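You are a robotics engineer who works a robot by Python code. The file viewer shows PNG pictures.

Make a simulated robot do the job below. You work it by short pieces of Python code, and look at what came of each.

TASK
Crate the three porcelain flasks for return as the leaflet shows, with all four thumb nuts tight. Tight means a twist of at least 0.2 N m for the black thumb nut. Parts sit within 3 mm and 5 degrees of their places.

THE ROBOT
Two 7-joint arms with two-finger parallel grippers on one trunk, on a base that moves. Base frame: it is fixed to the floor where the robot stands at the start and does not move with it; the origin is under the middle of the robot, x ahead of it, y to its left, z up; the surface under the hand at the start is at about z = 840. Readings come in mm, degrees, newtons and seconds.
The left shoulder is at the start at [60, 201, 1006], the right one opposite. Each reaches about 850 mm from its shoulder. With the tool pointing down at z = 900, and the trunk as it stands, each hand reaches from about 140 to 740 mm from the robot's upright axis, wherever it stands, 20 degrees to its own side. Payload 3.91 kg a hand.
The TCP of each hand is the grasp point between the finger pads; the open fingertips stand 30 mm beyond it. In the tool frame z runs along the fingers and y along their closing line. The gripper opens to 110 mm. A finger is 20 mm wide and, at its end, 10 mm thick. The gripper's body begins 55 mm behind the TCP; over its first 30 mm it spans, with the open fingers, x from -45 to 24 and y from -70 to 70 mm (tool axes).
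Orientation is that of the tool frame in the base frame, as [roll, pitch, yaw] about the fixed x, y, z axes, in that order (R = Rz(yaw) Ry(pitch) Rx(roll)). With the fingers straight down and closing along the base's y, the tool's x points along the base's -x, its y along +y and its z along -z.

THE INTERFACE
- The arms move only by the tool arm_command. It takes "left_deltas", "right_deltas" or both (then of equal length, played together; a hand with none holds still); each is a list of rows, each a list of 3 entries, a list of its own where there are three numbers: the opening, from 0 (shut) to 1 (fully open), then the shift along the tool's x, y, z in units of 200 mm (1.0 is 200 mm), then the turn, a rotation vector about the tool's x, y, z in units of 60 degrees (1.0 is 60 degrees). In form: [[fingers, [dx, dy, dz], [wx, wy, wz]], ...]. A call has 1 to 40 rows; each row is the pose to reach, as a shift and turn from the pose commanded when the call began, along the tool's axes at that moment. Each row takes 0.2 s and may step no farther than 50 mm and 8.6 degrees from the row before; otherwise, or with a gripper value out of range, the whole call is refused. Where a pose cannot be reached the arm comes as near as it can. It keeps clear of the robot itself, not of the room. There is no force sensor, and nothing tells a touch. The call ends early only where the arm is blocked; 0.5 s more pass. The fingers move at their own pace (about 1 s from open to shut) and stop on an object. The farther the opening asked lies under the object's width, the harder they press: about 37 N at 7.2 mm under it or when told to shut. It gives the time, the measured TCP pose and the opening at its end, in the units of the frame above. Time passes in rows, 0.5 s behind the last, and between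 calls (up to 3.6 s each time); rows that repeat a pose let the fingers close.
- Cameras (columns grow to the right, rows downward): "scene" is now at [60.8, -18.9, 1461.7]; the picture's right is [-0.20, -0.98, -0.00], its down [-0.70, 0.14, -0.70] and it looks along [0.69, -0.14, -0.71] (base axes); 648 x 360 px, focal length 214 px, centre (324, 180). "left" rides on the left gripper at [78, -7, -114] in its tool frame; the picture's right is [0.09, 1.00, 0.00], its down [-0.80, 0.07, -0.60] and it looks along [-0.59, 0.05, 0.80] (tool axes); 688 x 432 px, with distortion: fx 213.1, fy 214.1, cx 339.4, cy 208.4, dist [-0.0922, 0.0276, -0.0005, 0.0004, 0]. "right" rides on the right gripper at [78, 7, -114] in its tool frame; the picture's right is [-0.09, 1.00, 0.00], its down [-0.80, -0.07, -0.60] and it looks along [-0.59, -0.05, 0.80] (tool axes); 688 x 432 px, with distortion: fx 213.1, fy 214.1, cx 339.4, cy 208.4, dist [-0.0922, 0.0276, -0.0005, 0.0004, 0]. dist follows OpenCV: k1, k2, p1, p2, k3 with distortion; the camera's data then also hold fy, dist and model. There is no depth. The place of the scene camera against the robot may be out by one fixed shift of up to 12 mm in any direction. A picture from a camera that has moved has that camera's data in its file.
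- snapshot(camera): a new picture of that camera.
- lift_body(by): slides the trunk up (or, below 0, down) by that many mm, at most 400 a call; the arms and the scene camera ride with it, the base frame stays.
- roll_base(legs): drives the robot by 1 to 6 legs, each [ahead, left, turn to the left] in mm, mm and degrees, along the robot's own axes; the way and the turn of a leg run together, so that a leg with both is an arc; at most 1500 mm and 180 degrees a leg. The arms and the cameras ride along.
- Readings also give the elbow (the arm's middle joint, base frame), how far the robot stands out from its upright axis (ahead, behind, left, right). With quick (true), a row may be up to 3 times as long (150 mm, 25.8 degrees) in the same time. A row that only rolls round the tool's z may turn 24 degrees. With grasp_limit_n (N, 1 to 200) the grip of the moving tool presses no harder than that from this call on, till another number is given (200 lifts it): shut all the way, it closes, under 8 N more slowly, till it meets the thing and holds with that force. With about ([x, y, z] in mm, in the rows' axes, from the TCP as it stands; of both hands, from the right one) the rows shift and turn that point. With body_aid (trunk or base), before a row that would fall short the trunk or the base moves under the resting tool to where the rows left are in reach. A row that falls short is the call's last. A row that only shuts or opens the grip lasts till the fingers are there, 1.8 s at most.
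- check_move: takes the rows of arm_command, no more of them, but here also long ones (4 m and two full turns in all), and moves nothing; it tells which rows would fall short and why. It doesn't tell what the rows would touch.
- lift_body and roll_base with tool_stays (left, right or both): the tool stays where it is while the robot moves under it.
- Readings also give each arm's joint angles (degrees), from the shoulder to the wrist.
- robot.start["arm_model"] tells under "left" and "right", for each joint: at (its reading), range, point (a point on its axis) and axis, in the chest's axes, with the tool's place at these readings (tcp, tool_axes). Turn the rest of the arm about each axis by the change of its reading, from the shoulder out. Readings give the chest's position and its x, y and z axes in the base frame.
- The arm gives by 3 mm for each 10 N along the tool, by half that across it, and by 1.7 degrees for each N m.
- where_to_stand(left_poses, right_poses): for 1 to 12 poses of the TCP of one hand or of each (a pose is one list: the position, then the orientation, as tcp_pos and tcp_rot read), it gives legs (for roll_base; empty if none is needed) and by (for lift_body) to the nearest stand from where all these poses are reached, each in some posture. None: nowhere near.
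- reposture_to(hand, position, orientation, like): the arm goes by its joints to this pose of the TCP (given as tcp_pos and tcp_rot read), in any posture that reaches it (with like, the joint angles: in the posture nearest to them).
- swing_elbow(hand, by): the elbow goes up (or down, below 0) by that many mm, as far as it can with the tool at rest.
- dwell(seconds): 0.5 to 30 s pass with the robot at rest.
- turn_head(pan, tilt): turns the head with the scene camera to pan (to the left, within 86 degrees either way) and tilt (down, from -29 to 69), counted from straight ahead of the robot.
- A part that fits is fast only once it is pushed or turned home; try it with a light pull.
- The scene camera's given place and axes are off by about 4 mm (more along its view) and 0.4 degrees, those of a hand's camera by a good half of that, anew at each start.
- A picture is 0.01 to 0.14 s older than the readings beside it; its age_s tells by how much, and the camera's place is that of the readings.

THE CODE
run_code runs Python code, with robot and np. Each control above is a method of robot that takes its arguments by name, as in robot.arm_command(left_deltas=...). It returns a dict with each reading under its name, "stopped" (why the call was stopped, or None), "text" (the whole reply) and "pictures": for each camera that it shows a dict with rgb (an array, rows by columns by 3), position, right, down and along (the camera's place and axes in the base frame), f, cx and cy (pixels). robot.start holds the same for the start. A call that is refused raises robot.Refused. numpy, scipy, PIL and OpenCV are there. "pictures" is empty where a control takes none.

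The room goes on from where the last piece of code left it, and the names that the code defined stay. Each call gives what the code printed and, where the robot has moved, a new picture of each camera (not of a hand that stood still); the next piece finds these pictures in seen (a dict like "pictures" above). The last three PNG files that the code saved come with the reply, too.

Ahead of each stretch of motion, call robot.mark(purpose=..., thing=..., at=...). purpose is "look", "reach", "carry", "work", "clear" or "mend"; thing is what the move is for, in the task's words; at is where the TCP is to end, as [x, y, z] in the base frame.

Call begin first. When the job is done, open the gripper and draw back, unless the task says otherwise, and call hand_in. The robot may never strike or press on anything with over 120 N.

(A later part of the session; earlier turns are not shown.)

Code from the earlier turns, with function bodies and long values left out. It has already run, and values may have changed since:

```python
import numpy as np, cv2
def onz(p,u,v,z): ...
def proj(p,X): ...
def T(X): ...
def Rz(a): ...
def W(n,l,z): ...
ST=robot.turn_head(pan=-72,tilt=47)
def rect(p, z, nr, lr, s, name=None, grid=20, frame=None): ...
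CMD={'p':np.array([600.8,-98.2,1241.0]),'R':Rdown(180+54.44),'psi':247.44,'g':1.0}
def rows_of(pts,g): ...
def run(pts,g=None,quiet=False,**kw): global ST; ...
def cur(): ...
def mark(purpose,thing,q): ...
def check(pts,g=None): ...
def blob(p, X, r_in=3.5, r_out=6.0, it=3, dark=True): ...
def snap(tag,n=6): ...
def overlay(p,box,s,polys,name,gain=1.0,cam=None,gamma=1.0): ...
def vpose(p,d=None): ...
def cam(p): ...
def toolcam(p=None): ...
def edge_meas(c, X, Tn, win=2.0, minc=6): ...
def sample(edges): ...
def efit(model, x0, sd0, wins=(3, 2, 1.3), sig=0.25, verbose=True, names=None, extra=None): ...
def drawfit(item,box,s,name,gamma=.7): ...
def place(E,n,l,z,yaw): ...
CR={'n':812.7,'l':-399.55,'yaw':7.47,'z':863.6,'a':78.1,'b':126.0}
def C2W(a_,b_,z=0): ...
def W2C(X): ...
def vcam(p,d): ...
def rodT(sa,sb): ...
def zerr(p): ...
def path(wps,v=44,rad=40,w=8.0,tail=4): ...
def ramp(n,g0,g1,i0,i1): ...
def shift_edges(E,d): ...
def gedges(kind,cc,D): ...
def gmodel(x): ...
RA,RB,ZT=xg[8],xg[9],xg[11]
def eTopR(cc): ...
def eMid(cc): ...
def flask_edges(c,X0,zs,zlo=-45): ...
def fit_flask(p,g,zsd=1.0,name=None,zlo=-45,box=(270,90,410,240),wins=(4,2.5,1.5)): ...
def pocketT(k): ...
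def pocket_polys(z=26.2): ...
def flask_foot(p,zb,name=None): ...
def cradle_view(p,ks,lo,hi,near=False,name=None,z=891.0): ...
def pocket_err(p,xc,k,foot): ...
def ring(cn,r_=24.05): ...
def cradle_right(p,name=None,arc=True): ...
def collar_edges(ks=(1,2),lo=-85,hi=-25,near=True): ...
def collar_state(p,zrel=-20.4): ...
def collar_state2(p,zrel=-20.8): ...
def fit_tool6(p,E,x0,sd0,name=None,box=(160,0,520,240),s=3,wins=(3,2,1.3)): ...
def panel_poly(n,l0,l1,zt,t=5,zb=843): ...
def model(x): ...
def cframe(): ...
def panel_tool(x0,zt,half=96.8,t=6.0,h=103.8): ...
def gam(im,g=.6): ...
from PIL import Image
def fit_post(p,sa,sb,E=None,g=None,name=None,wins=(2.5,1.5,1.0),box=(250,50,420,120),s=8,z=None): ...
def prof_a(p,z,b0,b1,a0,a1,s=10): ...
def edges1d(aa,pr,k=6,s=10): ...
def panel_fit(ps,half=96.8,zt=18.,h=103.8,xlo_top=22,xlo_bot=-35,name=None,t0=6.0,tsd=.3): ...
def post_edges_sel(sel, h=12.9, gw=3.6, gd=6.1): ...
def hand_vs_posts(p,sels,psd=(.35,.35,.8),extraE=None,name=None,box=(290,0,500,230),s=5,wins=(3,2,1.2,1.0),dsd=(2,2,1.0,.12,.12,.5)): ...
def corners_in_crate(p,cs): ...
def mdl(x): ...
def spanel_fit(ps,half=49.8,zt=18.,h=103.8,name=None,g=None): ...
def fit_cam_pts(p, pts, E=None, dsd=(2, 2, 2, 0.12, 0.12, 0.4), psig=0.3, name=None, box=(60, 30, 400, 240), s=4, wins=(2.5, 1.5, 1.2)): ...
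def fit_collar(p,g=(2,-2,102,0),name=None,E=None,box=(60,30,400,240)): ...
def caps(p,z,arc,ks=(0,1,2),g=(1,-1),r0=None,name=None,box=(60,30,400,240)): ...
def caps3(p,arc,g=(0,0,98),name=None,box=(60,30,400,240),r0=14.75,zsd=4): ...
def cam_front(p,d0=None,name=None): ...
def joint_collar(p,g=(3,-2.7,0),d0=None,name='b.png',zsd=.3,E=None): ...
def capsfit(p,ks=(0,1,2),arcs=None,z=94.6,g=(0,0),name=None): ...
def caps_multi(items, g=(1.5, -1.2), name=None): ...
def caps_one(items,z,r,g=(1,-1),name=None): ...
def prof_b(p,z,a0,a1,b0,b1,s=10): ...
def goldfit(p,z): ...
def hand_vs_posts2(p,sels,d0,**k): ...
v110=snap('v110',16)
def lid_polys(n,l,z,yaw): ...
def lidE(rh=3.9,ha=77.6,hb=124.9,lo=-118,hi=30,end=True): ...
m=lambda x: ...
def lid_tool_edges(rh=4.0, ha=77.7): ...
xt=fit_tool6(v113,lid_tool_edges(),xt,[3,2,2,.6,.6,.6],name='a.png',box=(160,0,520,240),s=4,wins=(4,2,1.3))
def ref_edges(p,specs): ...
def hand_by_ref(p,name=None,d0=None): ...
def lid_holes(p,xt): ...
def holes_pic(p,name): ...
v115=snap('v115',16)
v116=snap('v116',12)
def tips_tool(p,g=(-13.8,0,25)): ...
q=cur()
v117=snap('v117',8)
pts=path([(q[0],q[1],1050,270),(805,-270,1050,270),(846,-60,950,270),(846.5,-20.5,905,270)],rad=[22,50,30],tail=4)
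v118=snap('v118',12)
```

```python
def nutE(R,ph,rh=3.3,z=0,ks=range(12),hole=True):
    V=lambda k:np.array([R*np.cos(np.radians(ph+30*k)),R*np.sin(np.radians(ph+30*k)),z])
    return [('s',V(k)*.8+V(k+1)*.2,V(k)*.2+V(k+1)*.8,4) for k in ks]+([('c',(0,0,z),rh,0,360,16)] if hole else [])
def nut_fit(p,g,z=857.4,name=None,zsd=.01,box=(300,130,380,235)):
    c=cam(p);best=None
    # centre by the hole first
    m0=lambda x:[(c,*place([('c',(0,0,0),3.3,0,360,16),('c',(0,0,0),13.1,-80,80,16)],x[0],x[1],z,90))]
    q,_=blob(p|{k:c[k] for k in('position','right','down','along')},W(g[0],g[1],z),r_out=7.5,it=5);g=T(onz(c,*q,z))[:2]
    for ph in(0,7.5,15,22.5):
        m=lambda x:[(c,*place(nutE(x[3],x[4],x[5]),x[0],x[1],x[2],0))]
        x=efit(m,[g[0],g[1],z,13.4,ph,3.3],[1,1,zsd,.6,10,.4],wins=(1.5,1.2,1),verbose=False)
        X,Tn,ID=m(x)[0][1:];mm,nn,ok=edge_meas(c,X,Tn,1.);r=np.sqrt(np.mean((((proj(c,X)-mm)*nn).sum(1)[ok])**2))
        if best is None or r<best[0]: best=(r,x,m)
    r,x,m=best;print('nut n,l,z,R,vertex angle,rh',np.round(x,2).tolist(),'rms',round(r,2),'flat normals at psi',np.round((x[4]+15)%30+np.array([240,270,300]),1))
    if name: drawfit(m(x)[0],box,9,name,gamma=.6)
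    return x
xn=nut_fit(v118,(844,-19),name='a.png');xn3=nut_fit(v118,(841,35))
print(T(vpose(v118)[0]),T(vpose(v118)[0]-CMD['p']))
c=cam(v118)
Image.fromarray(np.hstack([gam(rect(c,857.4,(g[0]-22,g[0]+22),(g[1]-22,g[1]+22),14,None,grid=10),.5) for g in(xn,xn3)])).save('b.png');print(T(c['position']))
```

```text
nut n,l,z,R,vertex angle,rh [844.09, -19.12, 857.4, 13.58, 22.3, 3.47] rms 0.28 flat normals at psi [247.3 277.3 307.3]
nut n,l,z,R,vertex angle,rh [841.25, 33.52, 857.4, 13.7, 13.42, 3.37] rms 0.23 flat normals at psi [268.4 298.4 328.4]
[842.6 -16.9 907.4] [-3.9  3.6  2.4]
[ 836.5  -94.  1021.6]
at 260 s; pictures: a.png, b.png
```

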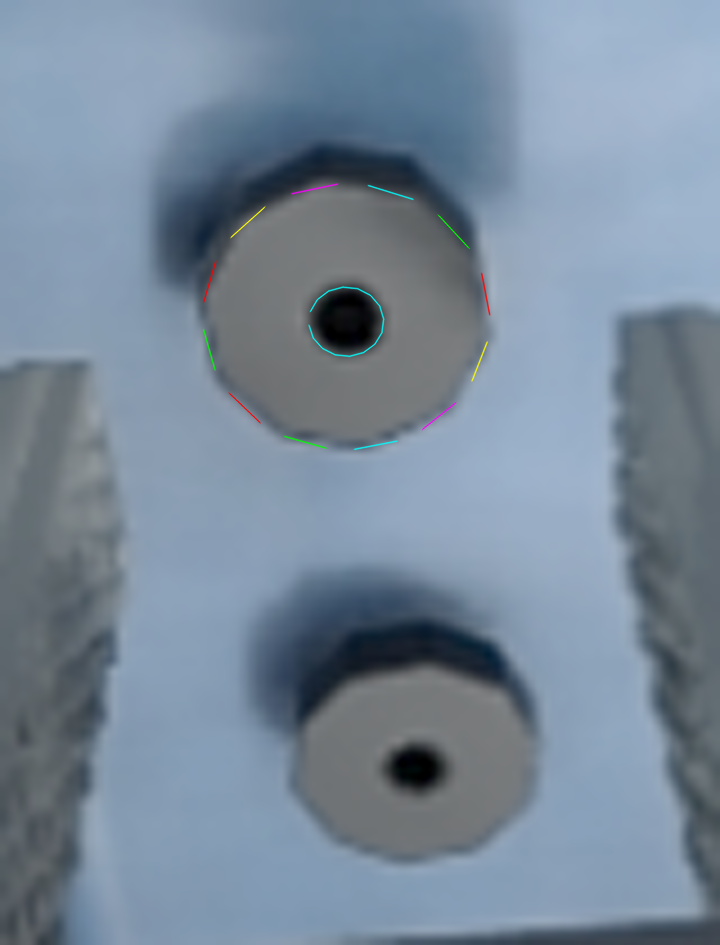

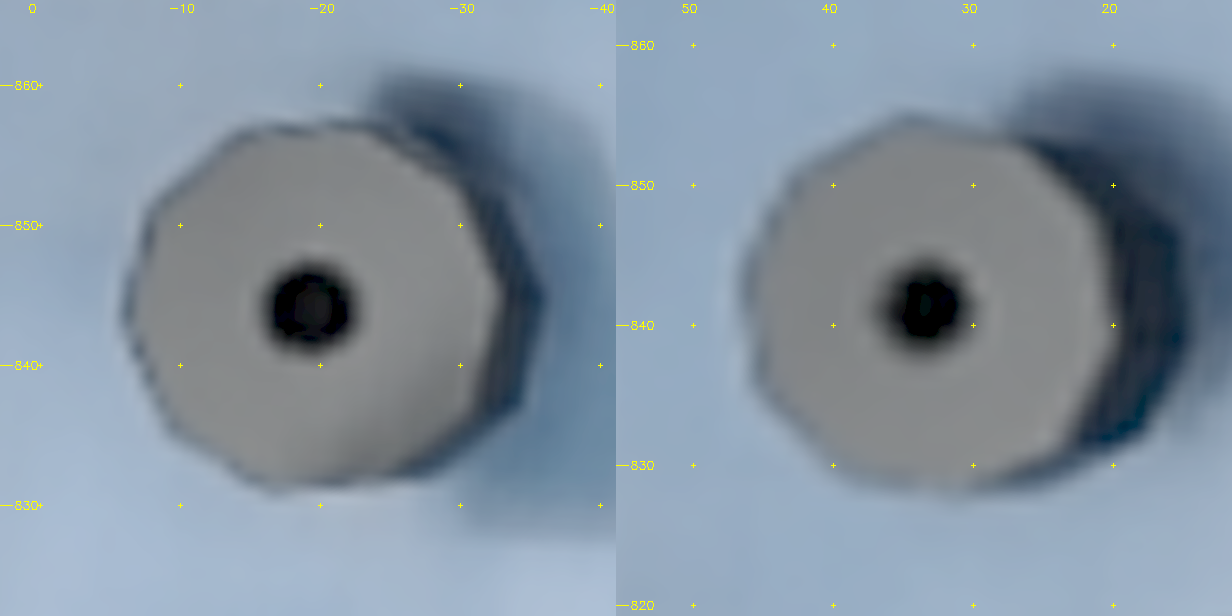

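```python
def nutE(R,ph,rh=3.3,z=0,ks=range(10),hole=True):
    V=lambda k:np.array([R*np.cos(np.radians(ph+36*k)),R*np.sin(np.radians(ph+36*k)),z])
    return [('s',V(k)*.8+V(k+1)*.2,V(k)*.2+V(k+1)*.8,5) for k in ks]+([('c',(0,0,z),rh,0,360,16)] if hole else [])
def nut_fit(p,g,z=857.4,name=None,zsd=.01,box=(300,130,380,235),Rsd=.6):
    c=cam(p);best=None
    q,_=blob(p|{k:c[k] for k in('position','right','down','along')},W(g[0],g[1],z),r_out=7.5,it=5);g=T(onz(c,*q,z))[:2]
    for ph in(0,9,18,27):
        m=lambda x:[(c,*place(nutE(x[3],x[4],x[5]),x[0],x[1],x[2],0))]
        x=efit(m,[g[0],g[1],z,13.6,ph,3.35],[1,1,zsd,Rsd,10,.4],wins=(1.5,1.2,1),verbose=False)
        X,Tn,ID=m(x)[0][1:];mm,nn,ok=edge_meas(c,X,Tn,1.);r=np.sqrt(np.mean((((proj(c,X)-mm)*nn).sum(1)[ok])**2))
        if best is None or r<best[0]: best=(r,x,m)
    r,x,m=best;print('nut n,l,z,R,vertex angle,rh',np.round(x,2).tolist(),'rms',round(r,2),'grip at psi',np.round((x[4]+18+90-252)%36+np.array([216,252,288]),1))
    if name: drawfit(m(x)[0],box,9,name,gamma=.6)
    return x
xn=nut_fit(v118,(844,-19),name='a.png');xn3=nut_fit(v118,(841,35))
```

```text
nut n,l,z,R,vertex angle,rh [844.08, -19.09, 857.4, 13.68, -14.39, 3.47] rms 0.22 grip at psi [237.6 273.6 309.6]
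nut n,l,z,R,vertex angle,rh [841.29, 33.54, 857.4, 13.81, 9.12, 3.37] rms 0.2 grip at psi [225.1 261.1 297.1]
at 260 s; pictures: a.png
```

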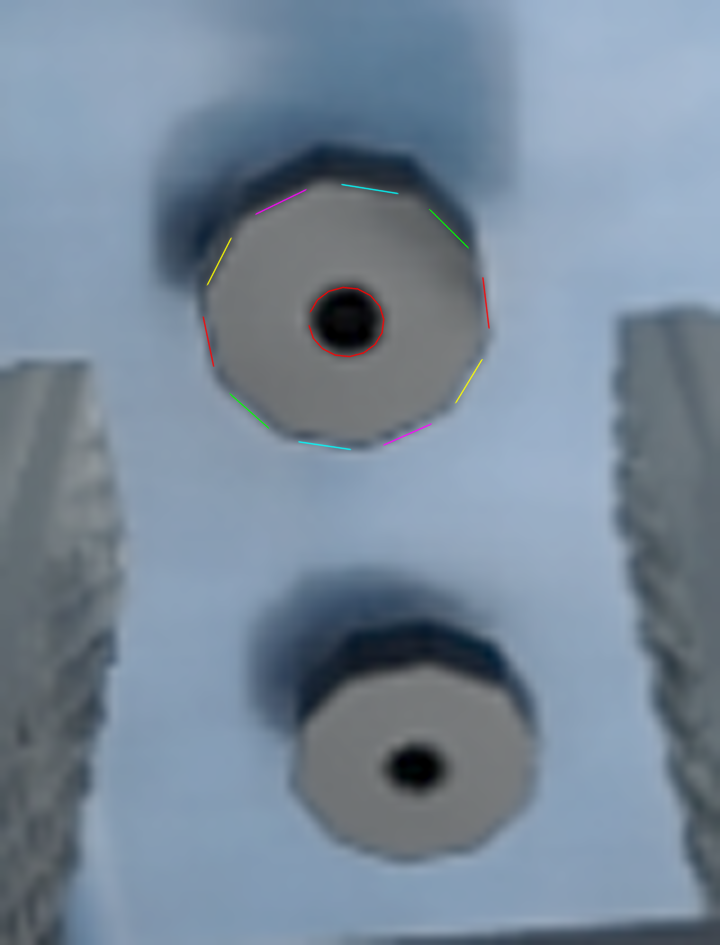

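```python
tgt=(848.0,-22.3,873.8,273.3)
pts=path([tgt],v=14,tail=1)
run(pts+[np.array(tgt)],g=ramp(len(pts),.38,.34,0,len(pts)-1)+[0.0],grasp_limit_n=20)
v119=snap('v119',12);print(T(vpose(v119)[0]))
def nut_tool(p,g=(0,0,19.5),ph=18,name=None,zsd=1.0,ks=(8,9,0,3,4,5),phsd=6,R=13.7,wins=(3,2,1.2),verbose=True):
    c=toolcam(p)
    def m(x):
        X,Tn,ID=sample(nutE(R,x[3],3.42,ks=ks));return [(c,X+x[:3],Tn,ID)]
    x=efit(m,np.r_[g,ph],[2,1,zsd,phsd],names='x y z ph'.split(),wins=wins,verbose=verbose)
    if name: drawfit(m(x)[0],(300,140,380,230),10,name,gamma=.6)
    return x
nt=nut_tool(v119,ph=0,name='a.png',ks=(8,9,0,1,4,5))
```

```text
t 262.1 stopped None cmd [848.  -22.3 873.8] 273.3 meas-cmd [-4.9  2.4  0.7] rot [-0.1, -0.3, 0.1] w 25.1 
  q [20.6, 60.3, -54.1, 68.8, 39.9, 53.6, -95.5] elbow [ 592.9   -9.9 1266.4] chest z 1145.3
[843.4 -19.2 874.9]
fit {'x': ((0.07), (0.24)), 'y': ((-0.07), (0.08)), 'z': ((19.37), (0.43)), 'ph': ((-1.01), (1.46))}
  res 0:-0.05(5) 1:-0.02(5) 2:-0.08(5) 3:-0.50(5) 4:0.06(5) 5:0.11(5) 6:0.18(16)
at 262 s; pictures: scene, right, a.png
```

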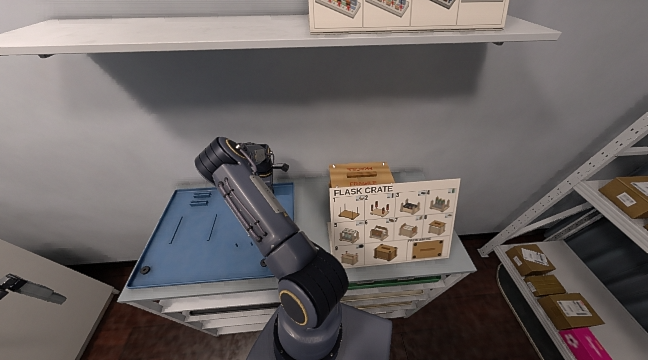

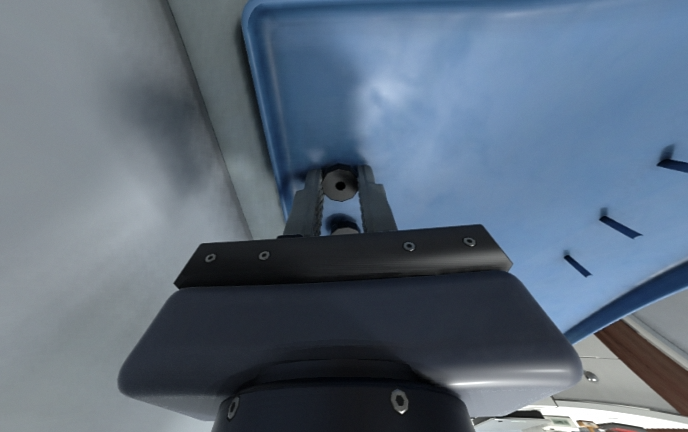

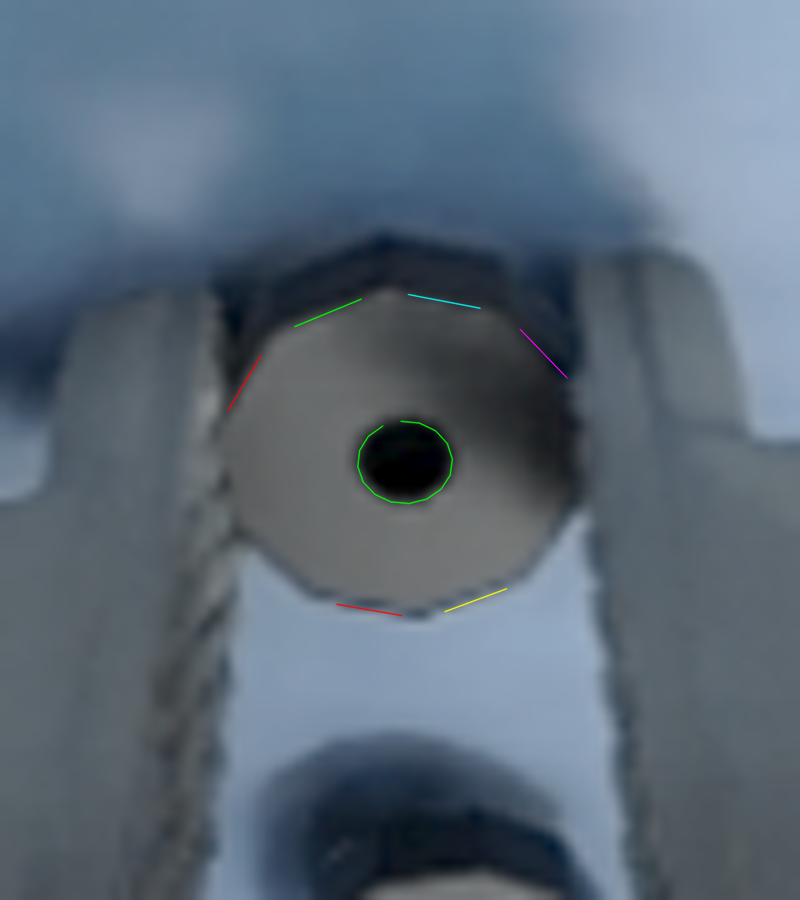

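```python
print(rodT(1,1),rodT(1,-1),rodT(-1,1),rodT(-1,-1))
r=rodT(1,1);tgt=(r[0]+3.8,r[1]-3.8,1029.5,298)
mark('carry','thumb nut',tgt)
pts=path([(848,-22.3,915,273.3),(850,-180,1035,286),(tgt[0],tgt[1],1050,298),tgt],rad=[20,60,10],tail=4);print(len(pts),check(pts)[:100])
run(pts)
v120=snap('v120',12);print(ST["right joints allow a turn about the tool's z of"])
def lidc_polys(z=113.1): return [[C2W(s*77.7,t*125,z) for s,t in[(1,1),(1,-1),(-1,-1),(-1,1),(1,1)]]]+[[C2W(s*RA,t*RB,z),C2W(s*RA,t*RB,ZT)] for s in(-1,1) for t in(-1,1)]
overlay(v120,(200,0,560,250),4,lidc_polys(),'a.png',cam=cam(v120),gamma=.8)
```

```text
[ 849.  -301.5  865. ] [ 848.3 -512.   865. ] [ 733.1 -301.2  865. ] [ 732.5 -511.6  865. ]
12 every row is in reach
t 264.9 stopped None cmd [ 852.8 -305.3 1029.5] 298.0 meas-cmd [-3.4  2.5  2.6] rot [-0.1, -0.4, 0.0] w 25.1 
  q [44.0, 34.4, -55.4, 72.5, 29.8, 66.4, -147.1] elbow [ 596.9 -162.2 1362.1] chest z 1144.1
[340.0, -30.0]
at 265 s; pictures: scene, right, a.png
```

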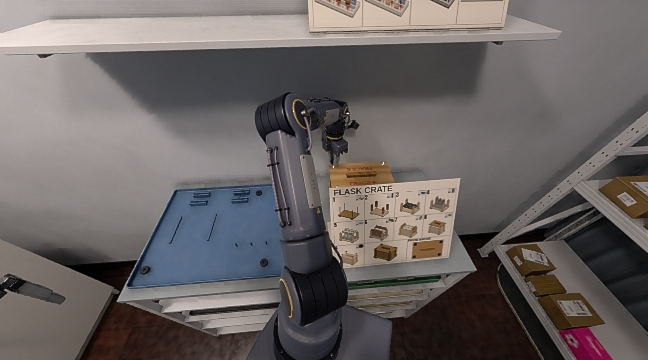

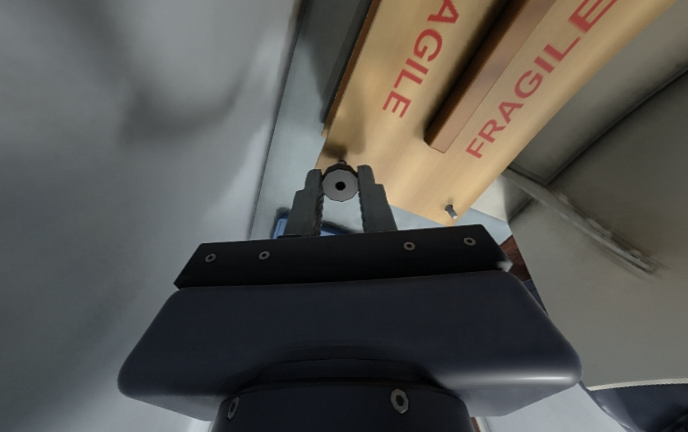

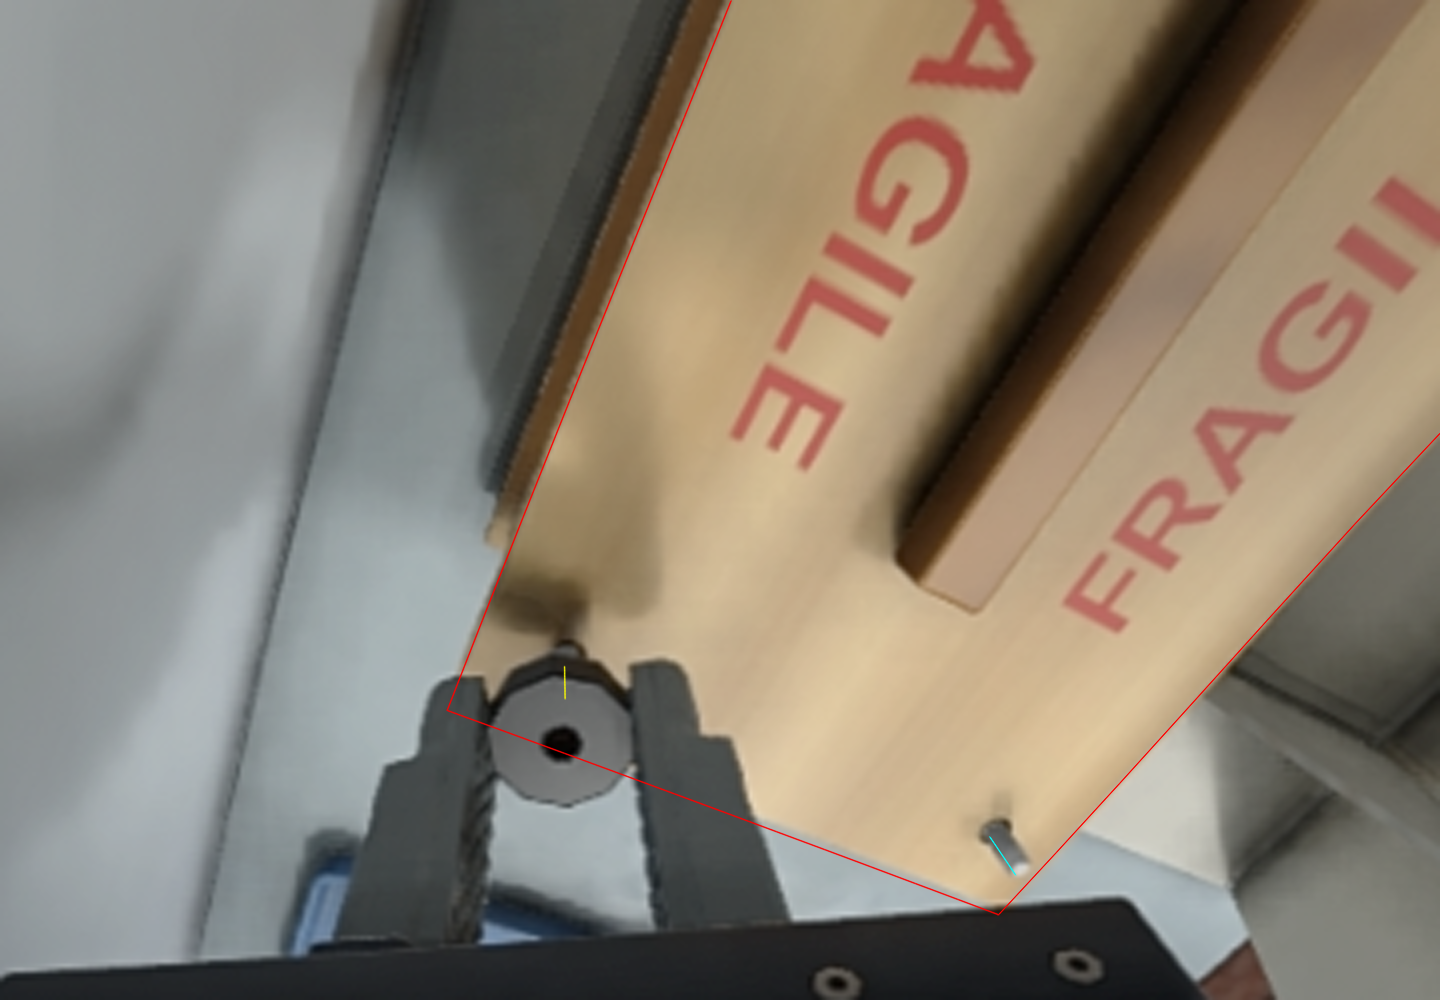

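```python
ZL=113.1;LO=np.array([-.6,0.,0.])
def hand_vs_lid(p,EL,EC,d0=None,name=None,box=(200,0,560,250),s=4,losd=(.3,.4,.1),dsd=(2,2,1.5,.1,.1,.3),wins=(3.5,2,1.2),verbose=True):
    X1,T1,I1=sample(EL);M=Rz(CR['yaw']-13)
    if EC: X2,T2,I2=sample(EC);X2=X2@M.T+C2W(0,0,0);T2=T2@M.T
    def m(x):
        M=Rz(CR['yaw']-13+x[8]);X=X1@M.T+C2W(x[6],x[7],ZL);Tn=T1@M.T
        if EC: return [(vcam(p,x[:6]),np.vstack([X,X2]),np.vstack([Tn,T2]),np.r_[I1,I2+I1.max()+1])]
        return [(vcam(p,x[:6]),X,Tn,I1)]
    d0=np.r_[W(0,1.2,0),0,0,0] if d0 is None else d0
    x=efit(m,np.r_[d0,LO],np.r_[dsd,losd],wins=wins,names='dx dy dz rx ry rz la lb lyaw'.split(),verbose=verbose);p['d']=x[:6]
    if name: drawfit(m(x)[0],box,s,name,gamma=.8)
    return x[6:]
def nut_vs_rod(p,nt,sa,sb):
    p_,R_=vpose(p);X=W2C(p_+R_@np.array([nt[0],nt[1],nt[2]+14]))-[sa*RA,sb*RB,ZT]
    print('nut bottom - rod tip (a,b,z)',np.round(X,2).tolist(),'tcp-cmd',T(p_-CMD['p']));return X
HA,HB=77.7,125.0
EL=[('s',(HA,25,0),(HA,108,0),30),('s',(-HA,-10,0),(-HA,120,0),30),('s',(-72,HB,0),(-5,HB,0),20),('c',(RA,RB,0),4,255,340,8)]
EC=[('c',(-RA,RB,ZT),1.95,0,360,12),('s',(CR['a'],20,0),(CR['a'],118,0),16)]
lo=hand_vs_lid(v120,EL,EC,name='a.png')
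nt=nut_tool(v120,g=(.45,0,18.7),ph=0,zsd=.4,ks=(8,9,0,1,4,5),name='b.png')
nut_vs_rod(v120,nt,1,1)
```

```text
fit {'dx': ((-0.66), (0.15)), 'dy': ((2.66), (0.26)), 'dz': ((-1.53), (0.15)), 'rx': ((0.07), (0.08)), 'ry': ((0.09), (0.06)), 'rz': ((0.03), (0.09)), 'la': ((-0.52), (0.15)), 'lb': ((-0.16), (0.18)), 'lyaw': ((-0.02), (0.08))}
  res 0:-0.02(29) 1:-0.01(30) 2:-0.03(20) 3:0.02(8) 4:0.14(12) 5:-0.03(16)
fit {'x': ((-0.1), (0.23)), 'y': ((-0.12), (0.06)), 'z': ((19.49), (0.41)), 'ph': ((-0.91), (1.32))}
  res 0:-0.16(5) 1:-0.07(5) 2:-0.04(5) 3:-0.09(5) 4:0.01(5) 5:-0.03(5) 6:0.36(16)
nut bottom - rod tip (a,b,z) [-0.37, 2.19, 3.81] tcp-cmd [-4.2  6.   1.1]
at 265 s; pictures: a.png, b.png
```

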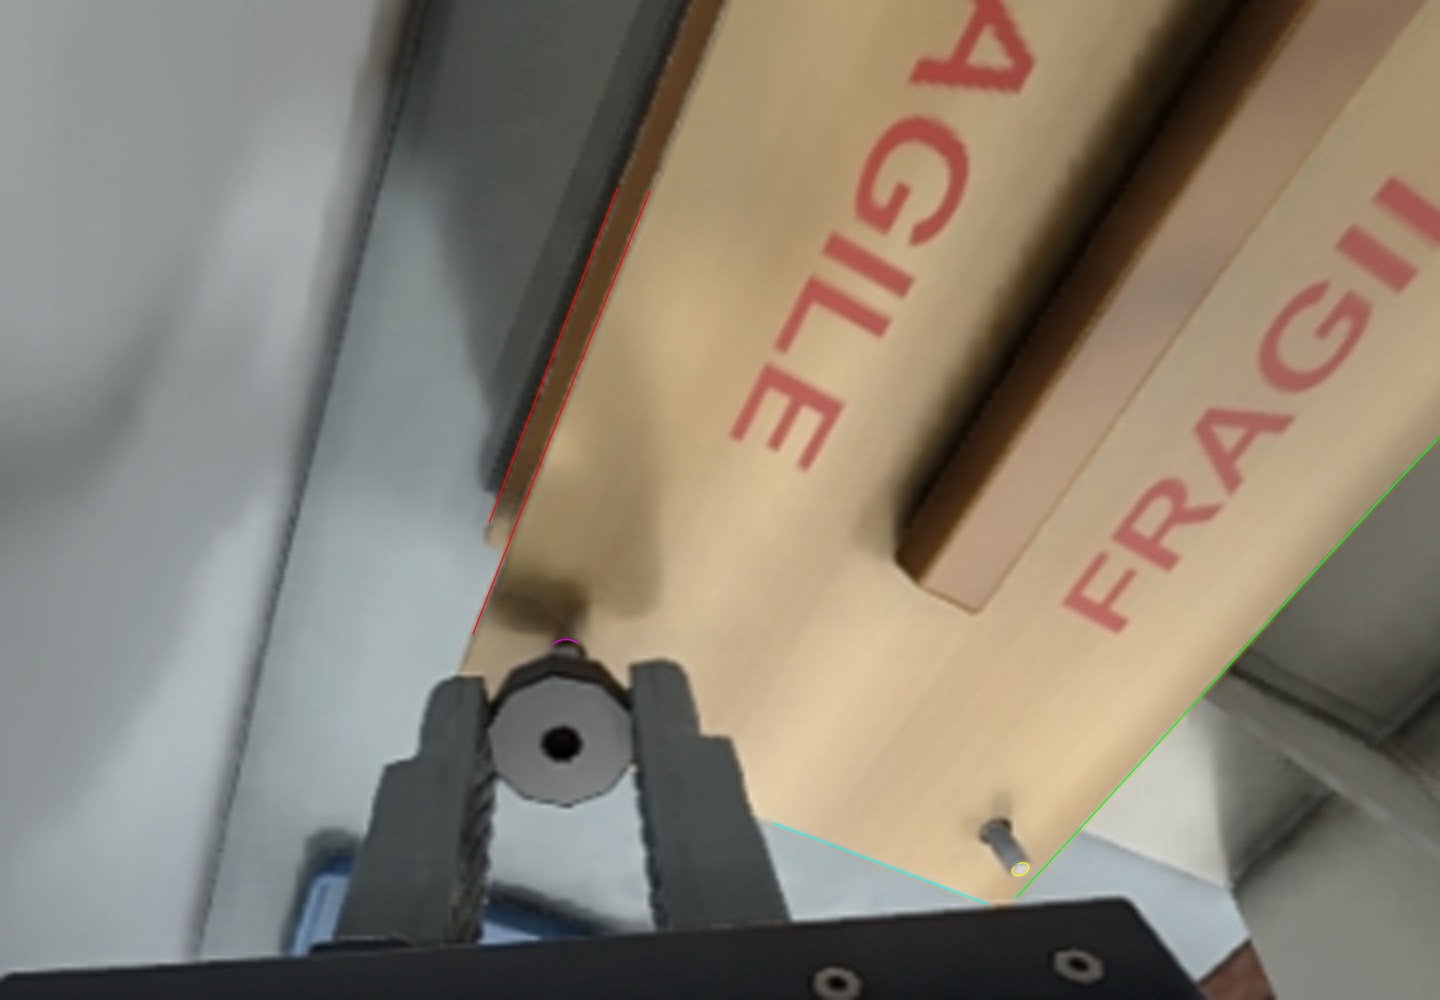

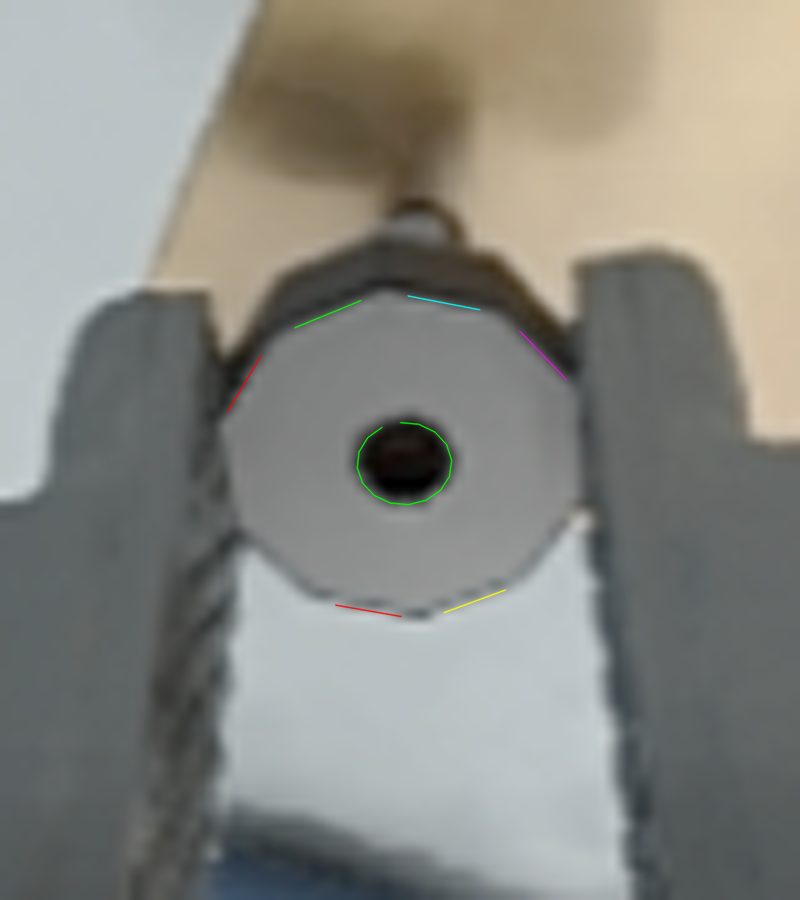

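```python
q=cur()
run([q+np.array(d) for d in[(.3,-1.9,-1.0,0),(.3,-2.0,-3.5,0),(.3,-2.0,-6,0),(.3,-2.0,-8,0)]])
v121=snap('v121',12)
EL2=EL[:3]
lo=hand_vs_lid(v121,EL2,EC,name=None,d0=v120['d'],wins=(4,2,1.2))
nt1=nut_tool(v121,g=nt[:3],ph=0,zsd=.4,ks=(8,9,0,1,4,5),name='b.png')
nut_vs_rod(v121,nt1,1,1);print(zerr(v121))
```

```text
t 266.0 stopped None cmd [ 853.1 -307.3 1021.5] 298.0 meas-cmd [-3.4  3.3  2.9] rot [0.0, -0.4, 0.0] w 25.1 
  q [44.6, 34.6, -54.9, 73.2, 30.1, 65.5, -147.7] elbow [ 599.  -164.4 1361.2] chest z 1144.1
fit {'dx': ((-2.18), (0.16)), 'dy': ((1.43), (0.31)), 'dz': ((-0.49), (0.18)), 'rx': ((0.16), (0.1)), 'ry': ((0.29), (0.07)), 'rz': ((-0.08), (0.1)), 'la': ((-0.46), (0.17)), 'lb': ((-0.28), (0.2)), 'lyaw': ((0.0), (0.08))}
  res 0:-0.01(29) 1:-0.03(29) 2:-0.01(18) 3:0.18(9) 4:0.01(16)
fit {'x': ((-0.19), (0.18)), 'y': ((-0.14), (0.06)), 'z': ((19.69), (0.32)), 'ph': ((-0.87), (1.29))}
  res 0:-0.13(5) 1:-0.04(5) 2:-0.02(5) 3:-0.07(5) 4:0.02(5) 5:0.02(5) 6:0.42(16)
nut bottom - rod tip (a,b,z) [-1.7, -0.55, -2.41] tcp-cmd [-5.8  5.1  3.1]
3.6089979922235216
at 266 s; pictures: scene, right, b.png
```

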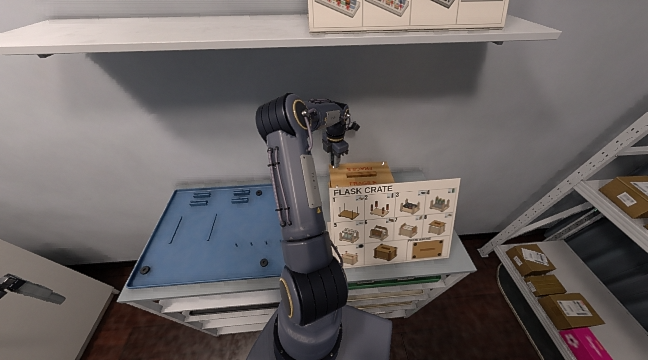

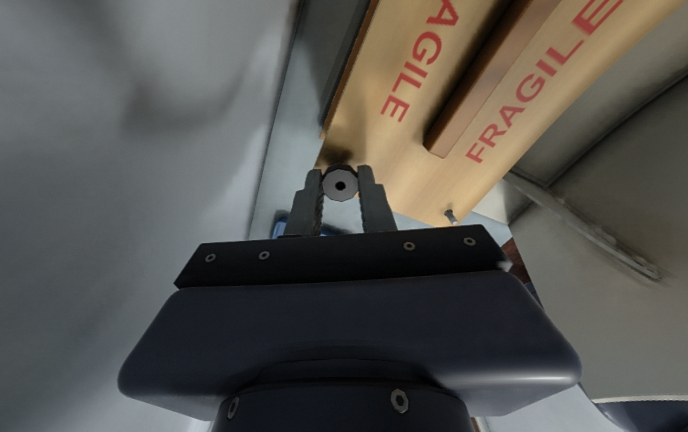

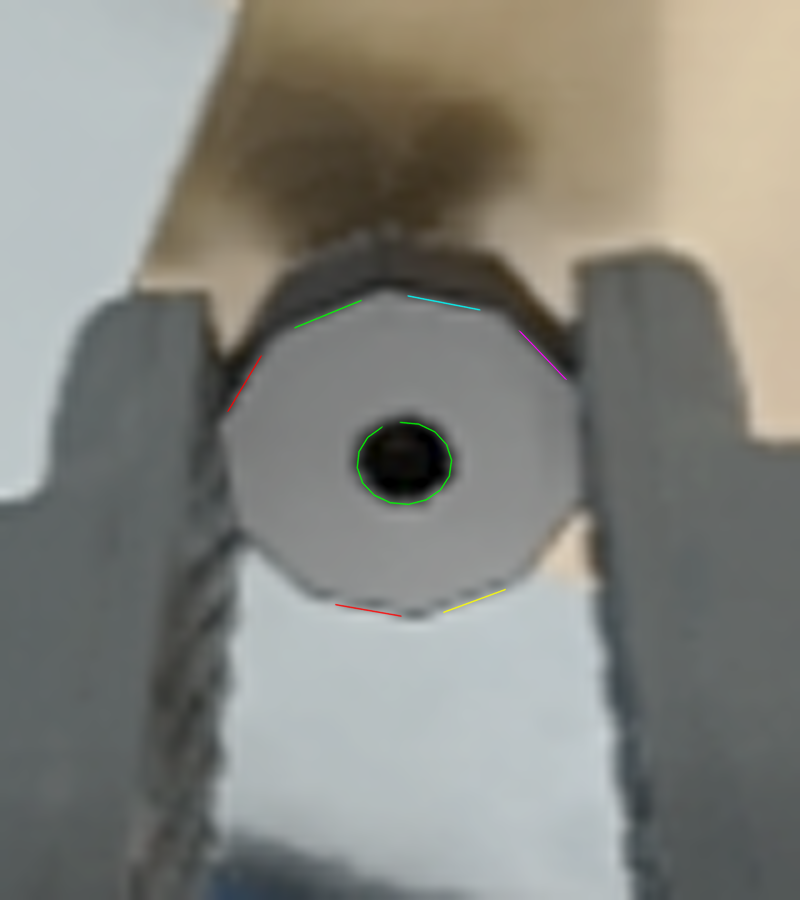

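```python
q=cur()
run([q+np.array(d) for d in[(1.5,.4,0,0),(1.6,.4,-2.2,0)]])
v122=snap('v122',12)
lo=hand_vs_lid(v122,EL2,EC,name='a.png',d0=v120['d'],wins=(4,2,1.2))
nt1=nut_tool(v122,g=nt[:3],ph=0,zsd=.4,ks=(8,9,0,1,4,5),name='b.png')
nut_vs_rod(v122,nt1,1,1);print(zerr(v122))
```

```text
t 266.5 stopped None cmd [ 854.7 -306.9 1019.3] 298.0 meas-cmd [-5.3  2.1  5.3] rot [-0.1, -0.3, 0.0] w 25.1 
  q [44.9, 35.0, -54.8, 72.6, 30.2, 65.8, -147.5] elbow [ 601.3 -164.5 1355.8] chest z 1144.1
fit {'dx': ((-1.14), (0.17)), 'dy': ((1.99), (0.32)), 'dz': ((-0.69), (0.18)), 'rx': ((0.16), (0.1)), 'ry': ((0.17), (0.07)), 'rz': ((-0.07), (0.1)), 'la': ((-0.39), (0.18)), 'lb': ((-0.65), (0.22)), 'lyaw': ((-0.01), (0.08))}
  res 0:-0.00(30) 1:-0.03(29) 2:-0.06(16) 3:-0.12(10) 4:-0.05(16)
fit {'x': ((-0.2), (0.18)), 'y': ((-0.14), (0.06)), 'z': ((19.71), (0.32)), 'ph': ((-0.85), (1.29))}
  res 0:-0.14(5) 1:-0.06(5) 2:-0.01(5) 3:-0.11(5) 4:0.02(5) 5:0.03(5) 6:0.35(16)
nut bottom - rod tip (a,b,z) [-0.37, -0.71, -2.95] tcp-cmd [-6.   4.5  4.8]
5.481409698403468
at 267 s; pictures: scene, a.png, b.png
```

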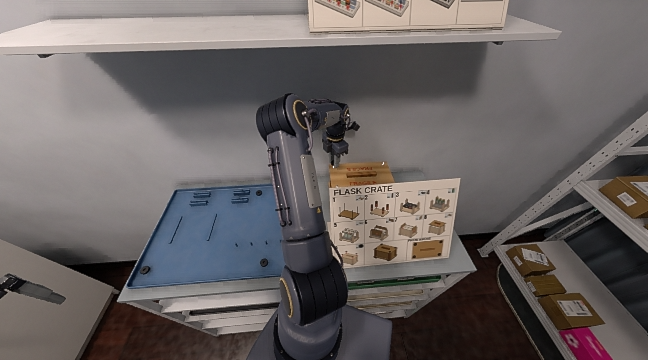

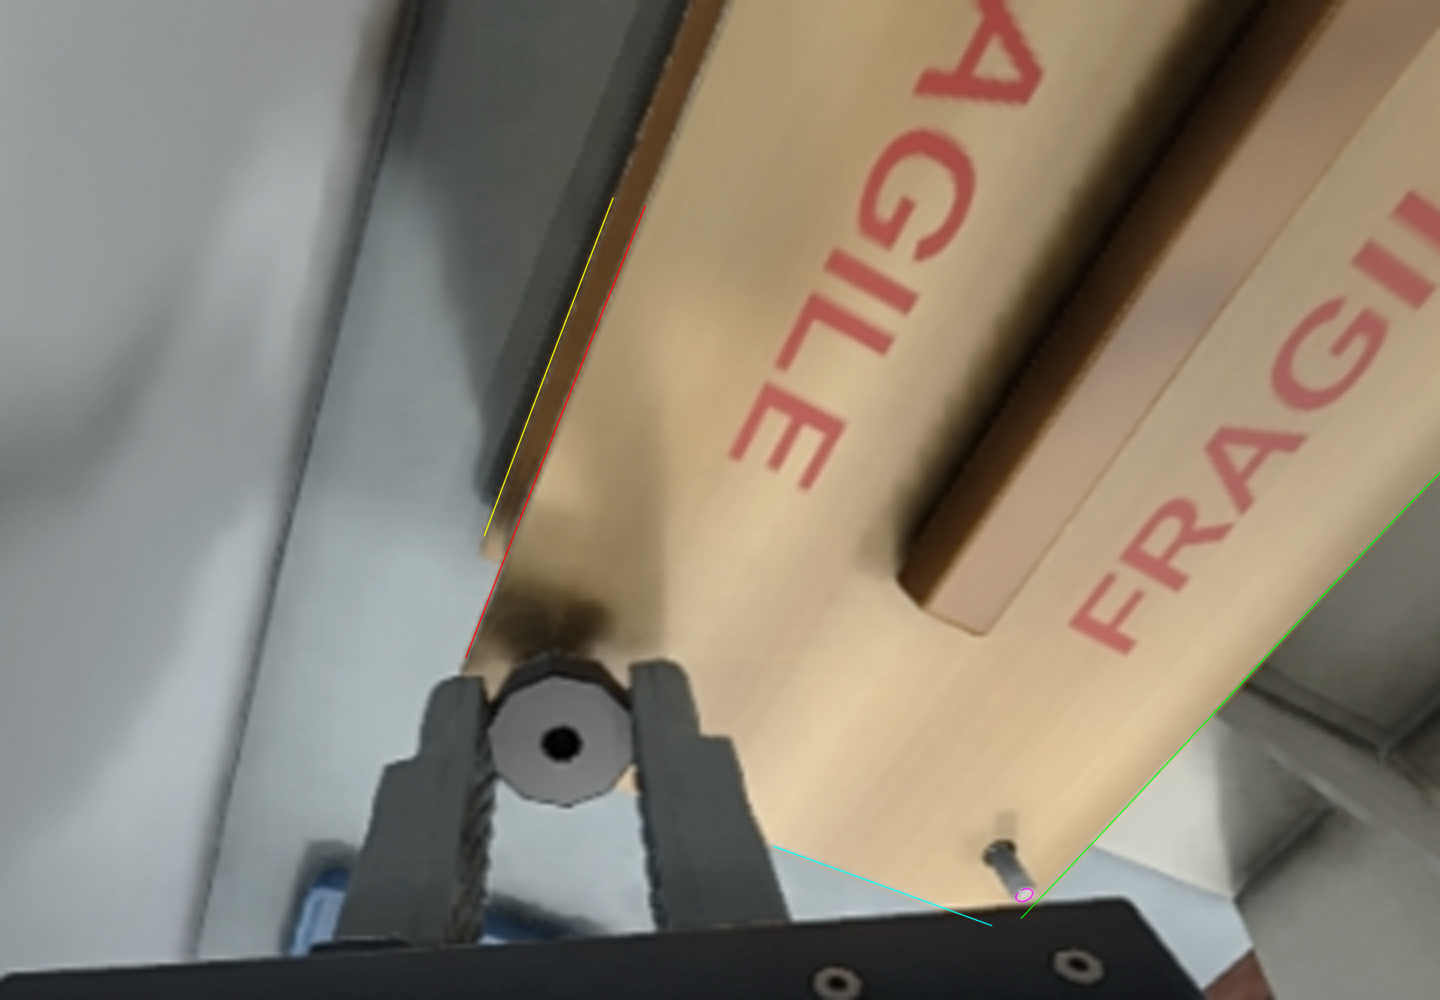

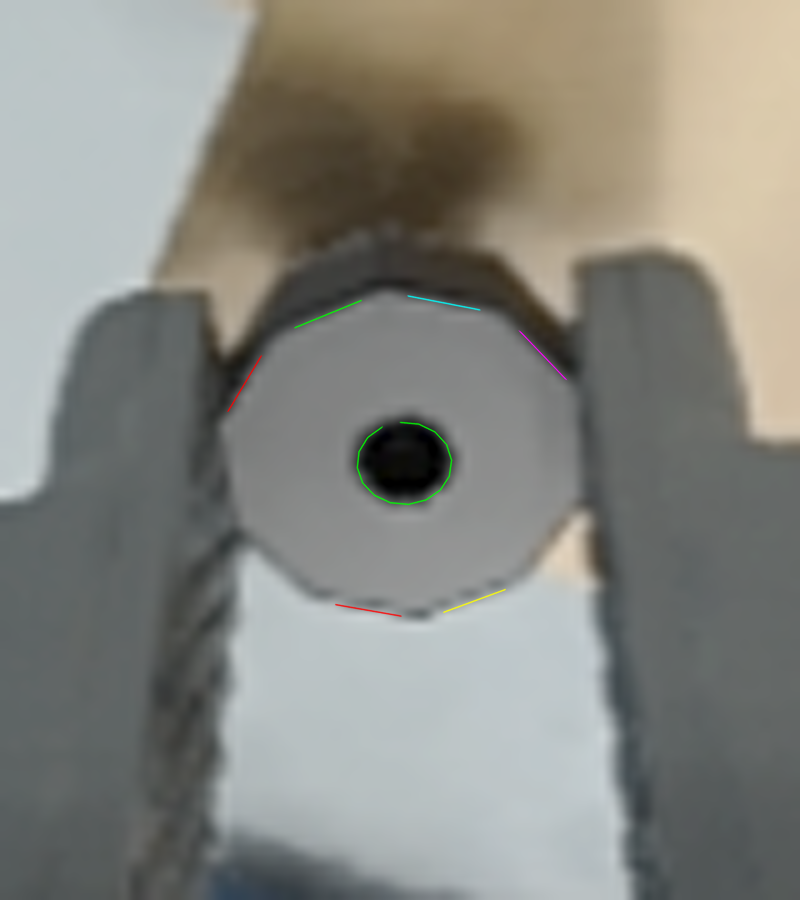

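```python
def roll_pts(q,psi1,dz=0.,w=23.5,ease=True):
    tot=psi1-q[3];n=int(np.ceil(abs(tot)/w))
    while True:
        k=np.arange(n);prof=np.minimum(1,np.minimum((k+1)/1.5,(n-k)/1.5)) if ease else np.ones(n)
        if prof.sum()*w>=abs(tot): break
        n+=1
    s=np.cumsum(prof)/prof.sum()
    return [np.array([q[0],q[1],q[2]+dz*t,q[3]+tot*t]) for t in s]
q=cur();pts=roll_pts(q,60)
print(len(pts),np.round([p[3] for p in pts],1));print(np.round(np.array([r[2] for r in rows_of(pts,0.)]),2).tolist());print(check(pts))
try: print(check(roll_pts(q,60,dz=-3)))
except Exception as e: print('refused',e)
```

```text
11 [282.6 259.6 236.6 213.5 190.5 167.5 144.5 121.4  98.4  75.4  60. ]
[[0.0, 0.0, 0.26], [0.0, 0.0, 0.64], [0.0, 0.0, 1.02], [0.0, 0.0, 1.41], [0.0, 0.0, 1.79], [0.0, 0.0, 2.18], [0.0, 0.0, 2.56], [0.0, 0.0, 2.94], [0.0, 0.0, 3.33], [0.0, 0.0, 3.71], [0.0, 0.0, 3.97]]
every row is in reach
every row is in reach
at 267 s; pictures: scene
```

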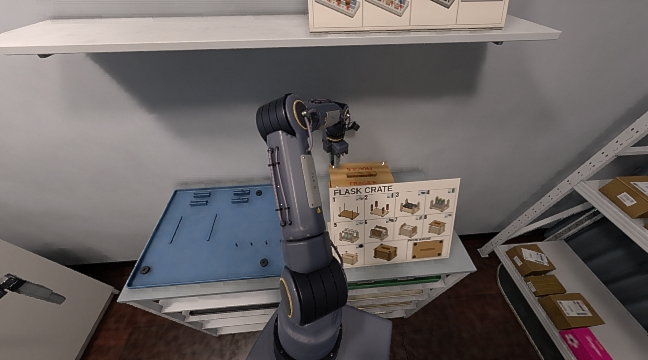

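```python
q=cur();mark('work','thumb nut',(q[0],q[1],1008))
q1=q+np.array([.2,.4,0,-8])
run([q1]+roll_pts(q1,180,ease=False))
v123=snap('v123',12);print(zerr(v123))
overlay(v123,(100,0,460,250),4,lidc_polys(),'a.png',cam=cam(v123),gamma=.8)
nt1=nut_tool(v123,g=nt[:3],ph=0,zsd=.4,ks=(8,9,0,1,4,5),name='b.png')
```

```text
t 268.1 stopped None cmd [ 854.9 -306.5 1019.3] 180.0 meas-cmd [-5.3  3.7  3.2] rot [0.4, -0.1, 0.1] w 25.1 
  q [37.7, 46.1, -77.4, 72.5, 50.3, 74.0, -40.0] elbow [ 619.1 -113.6 1313.6] chest z 1144.1
3.7008314499059907
fit {'x': ((0.47), (0.22)), 'y': ((0.01), (0.07)), 'z': ((19.19), (0.39)), 'ph': ((3.9), (1.83))}
  res 0:-0.16(5) 1:0.22(5) 2:-0.27(4) 3:0.06(5) 4:0.03(5) 5:0.19(5) 6:0.06(16)
at 268 s; pictures: scene, right, a.png, b.png
```

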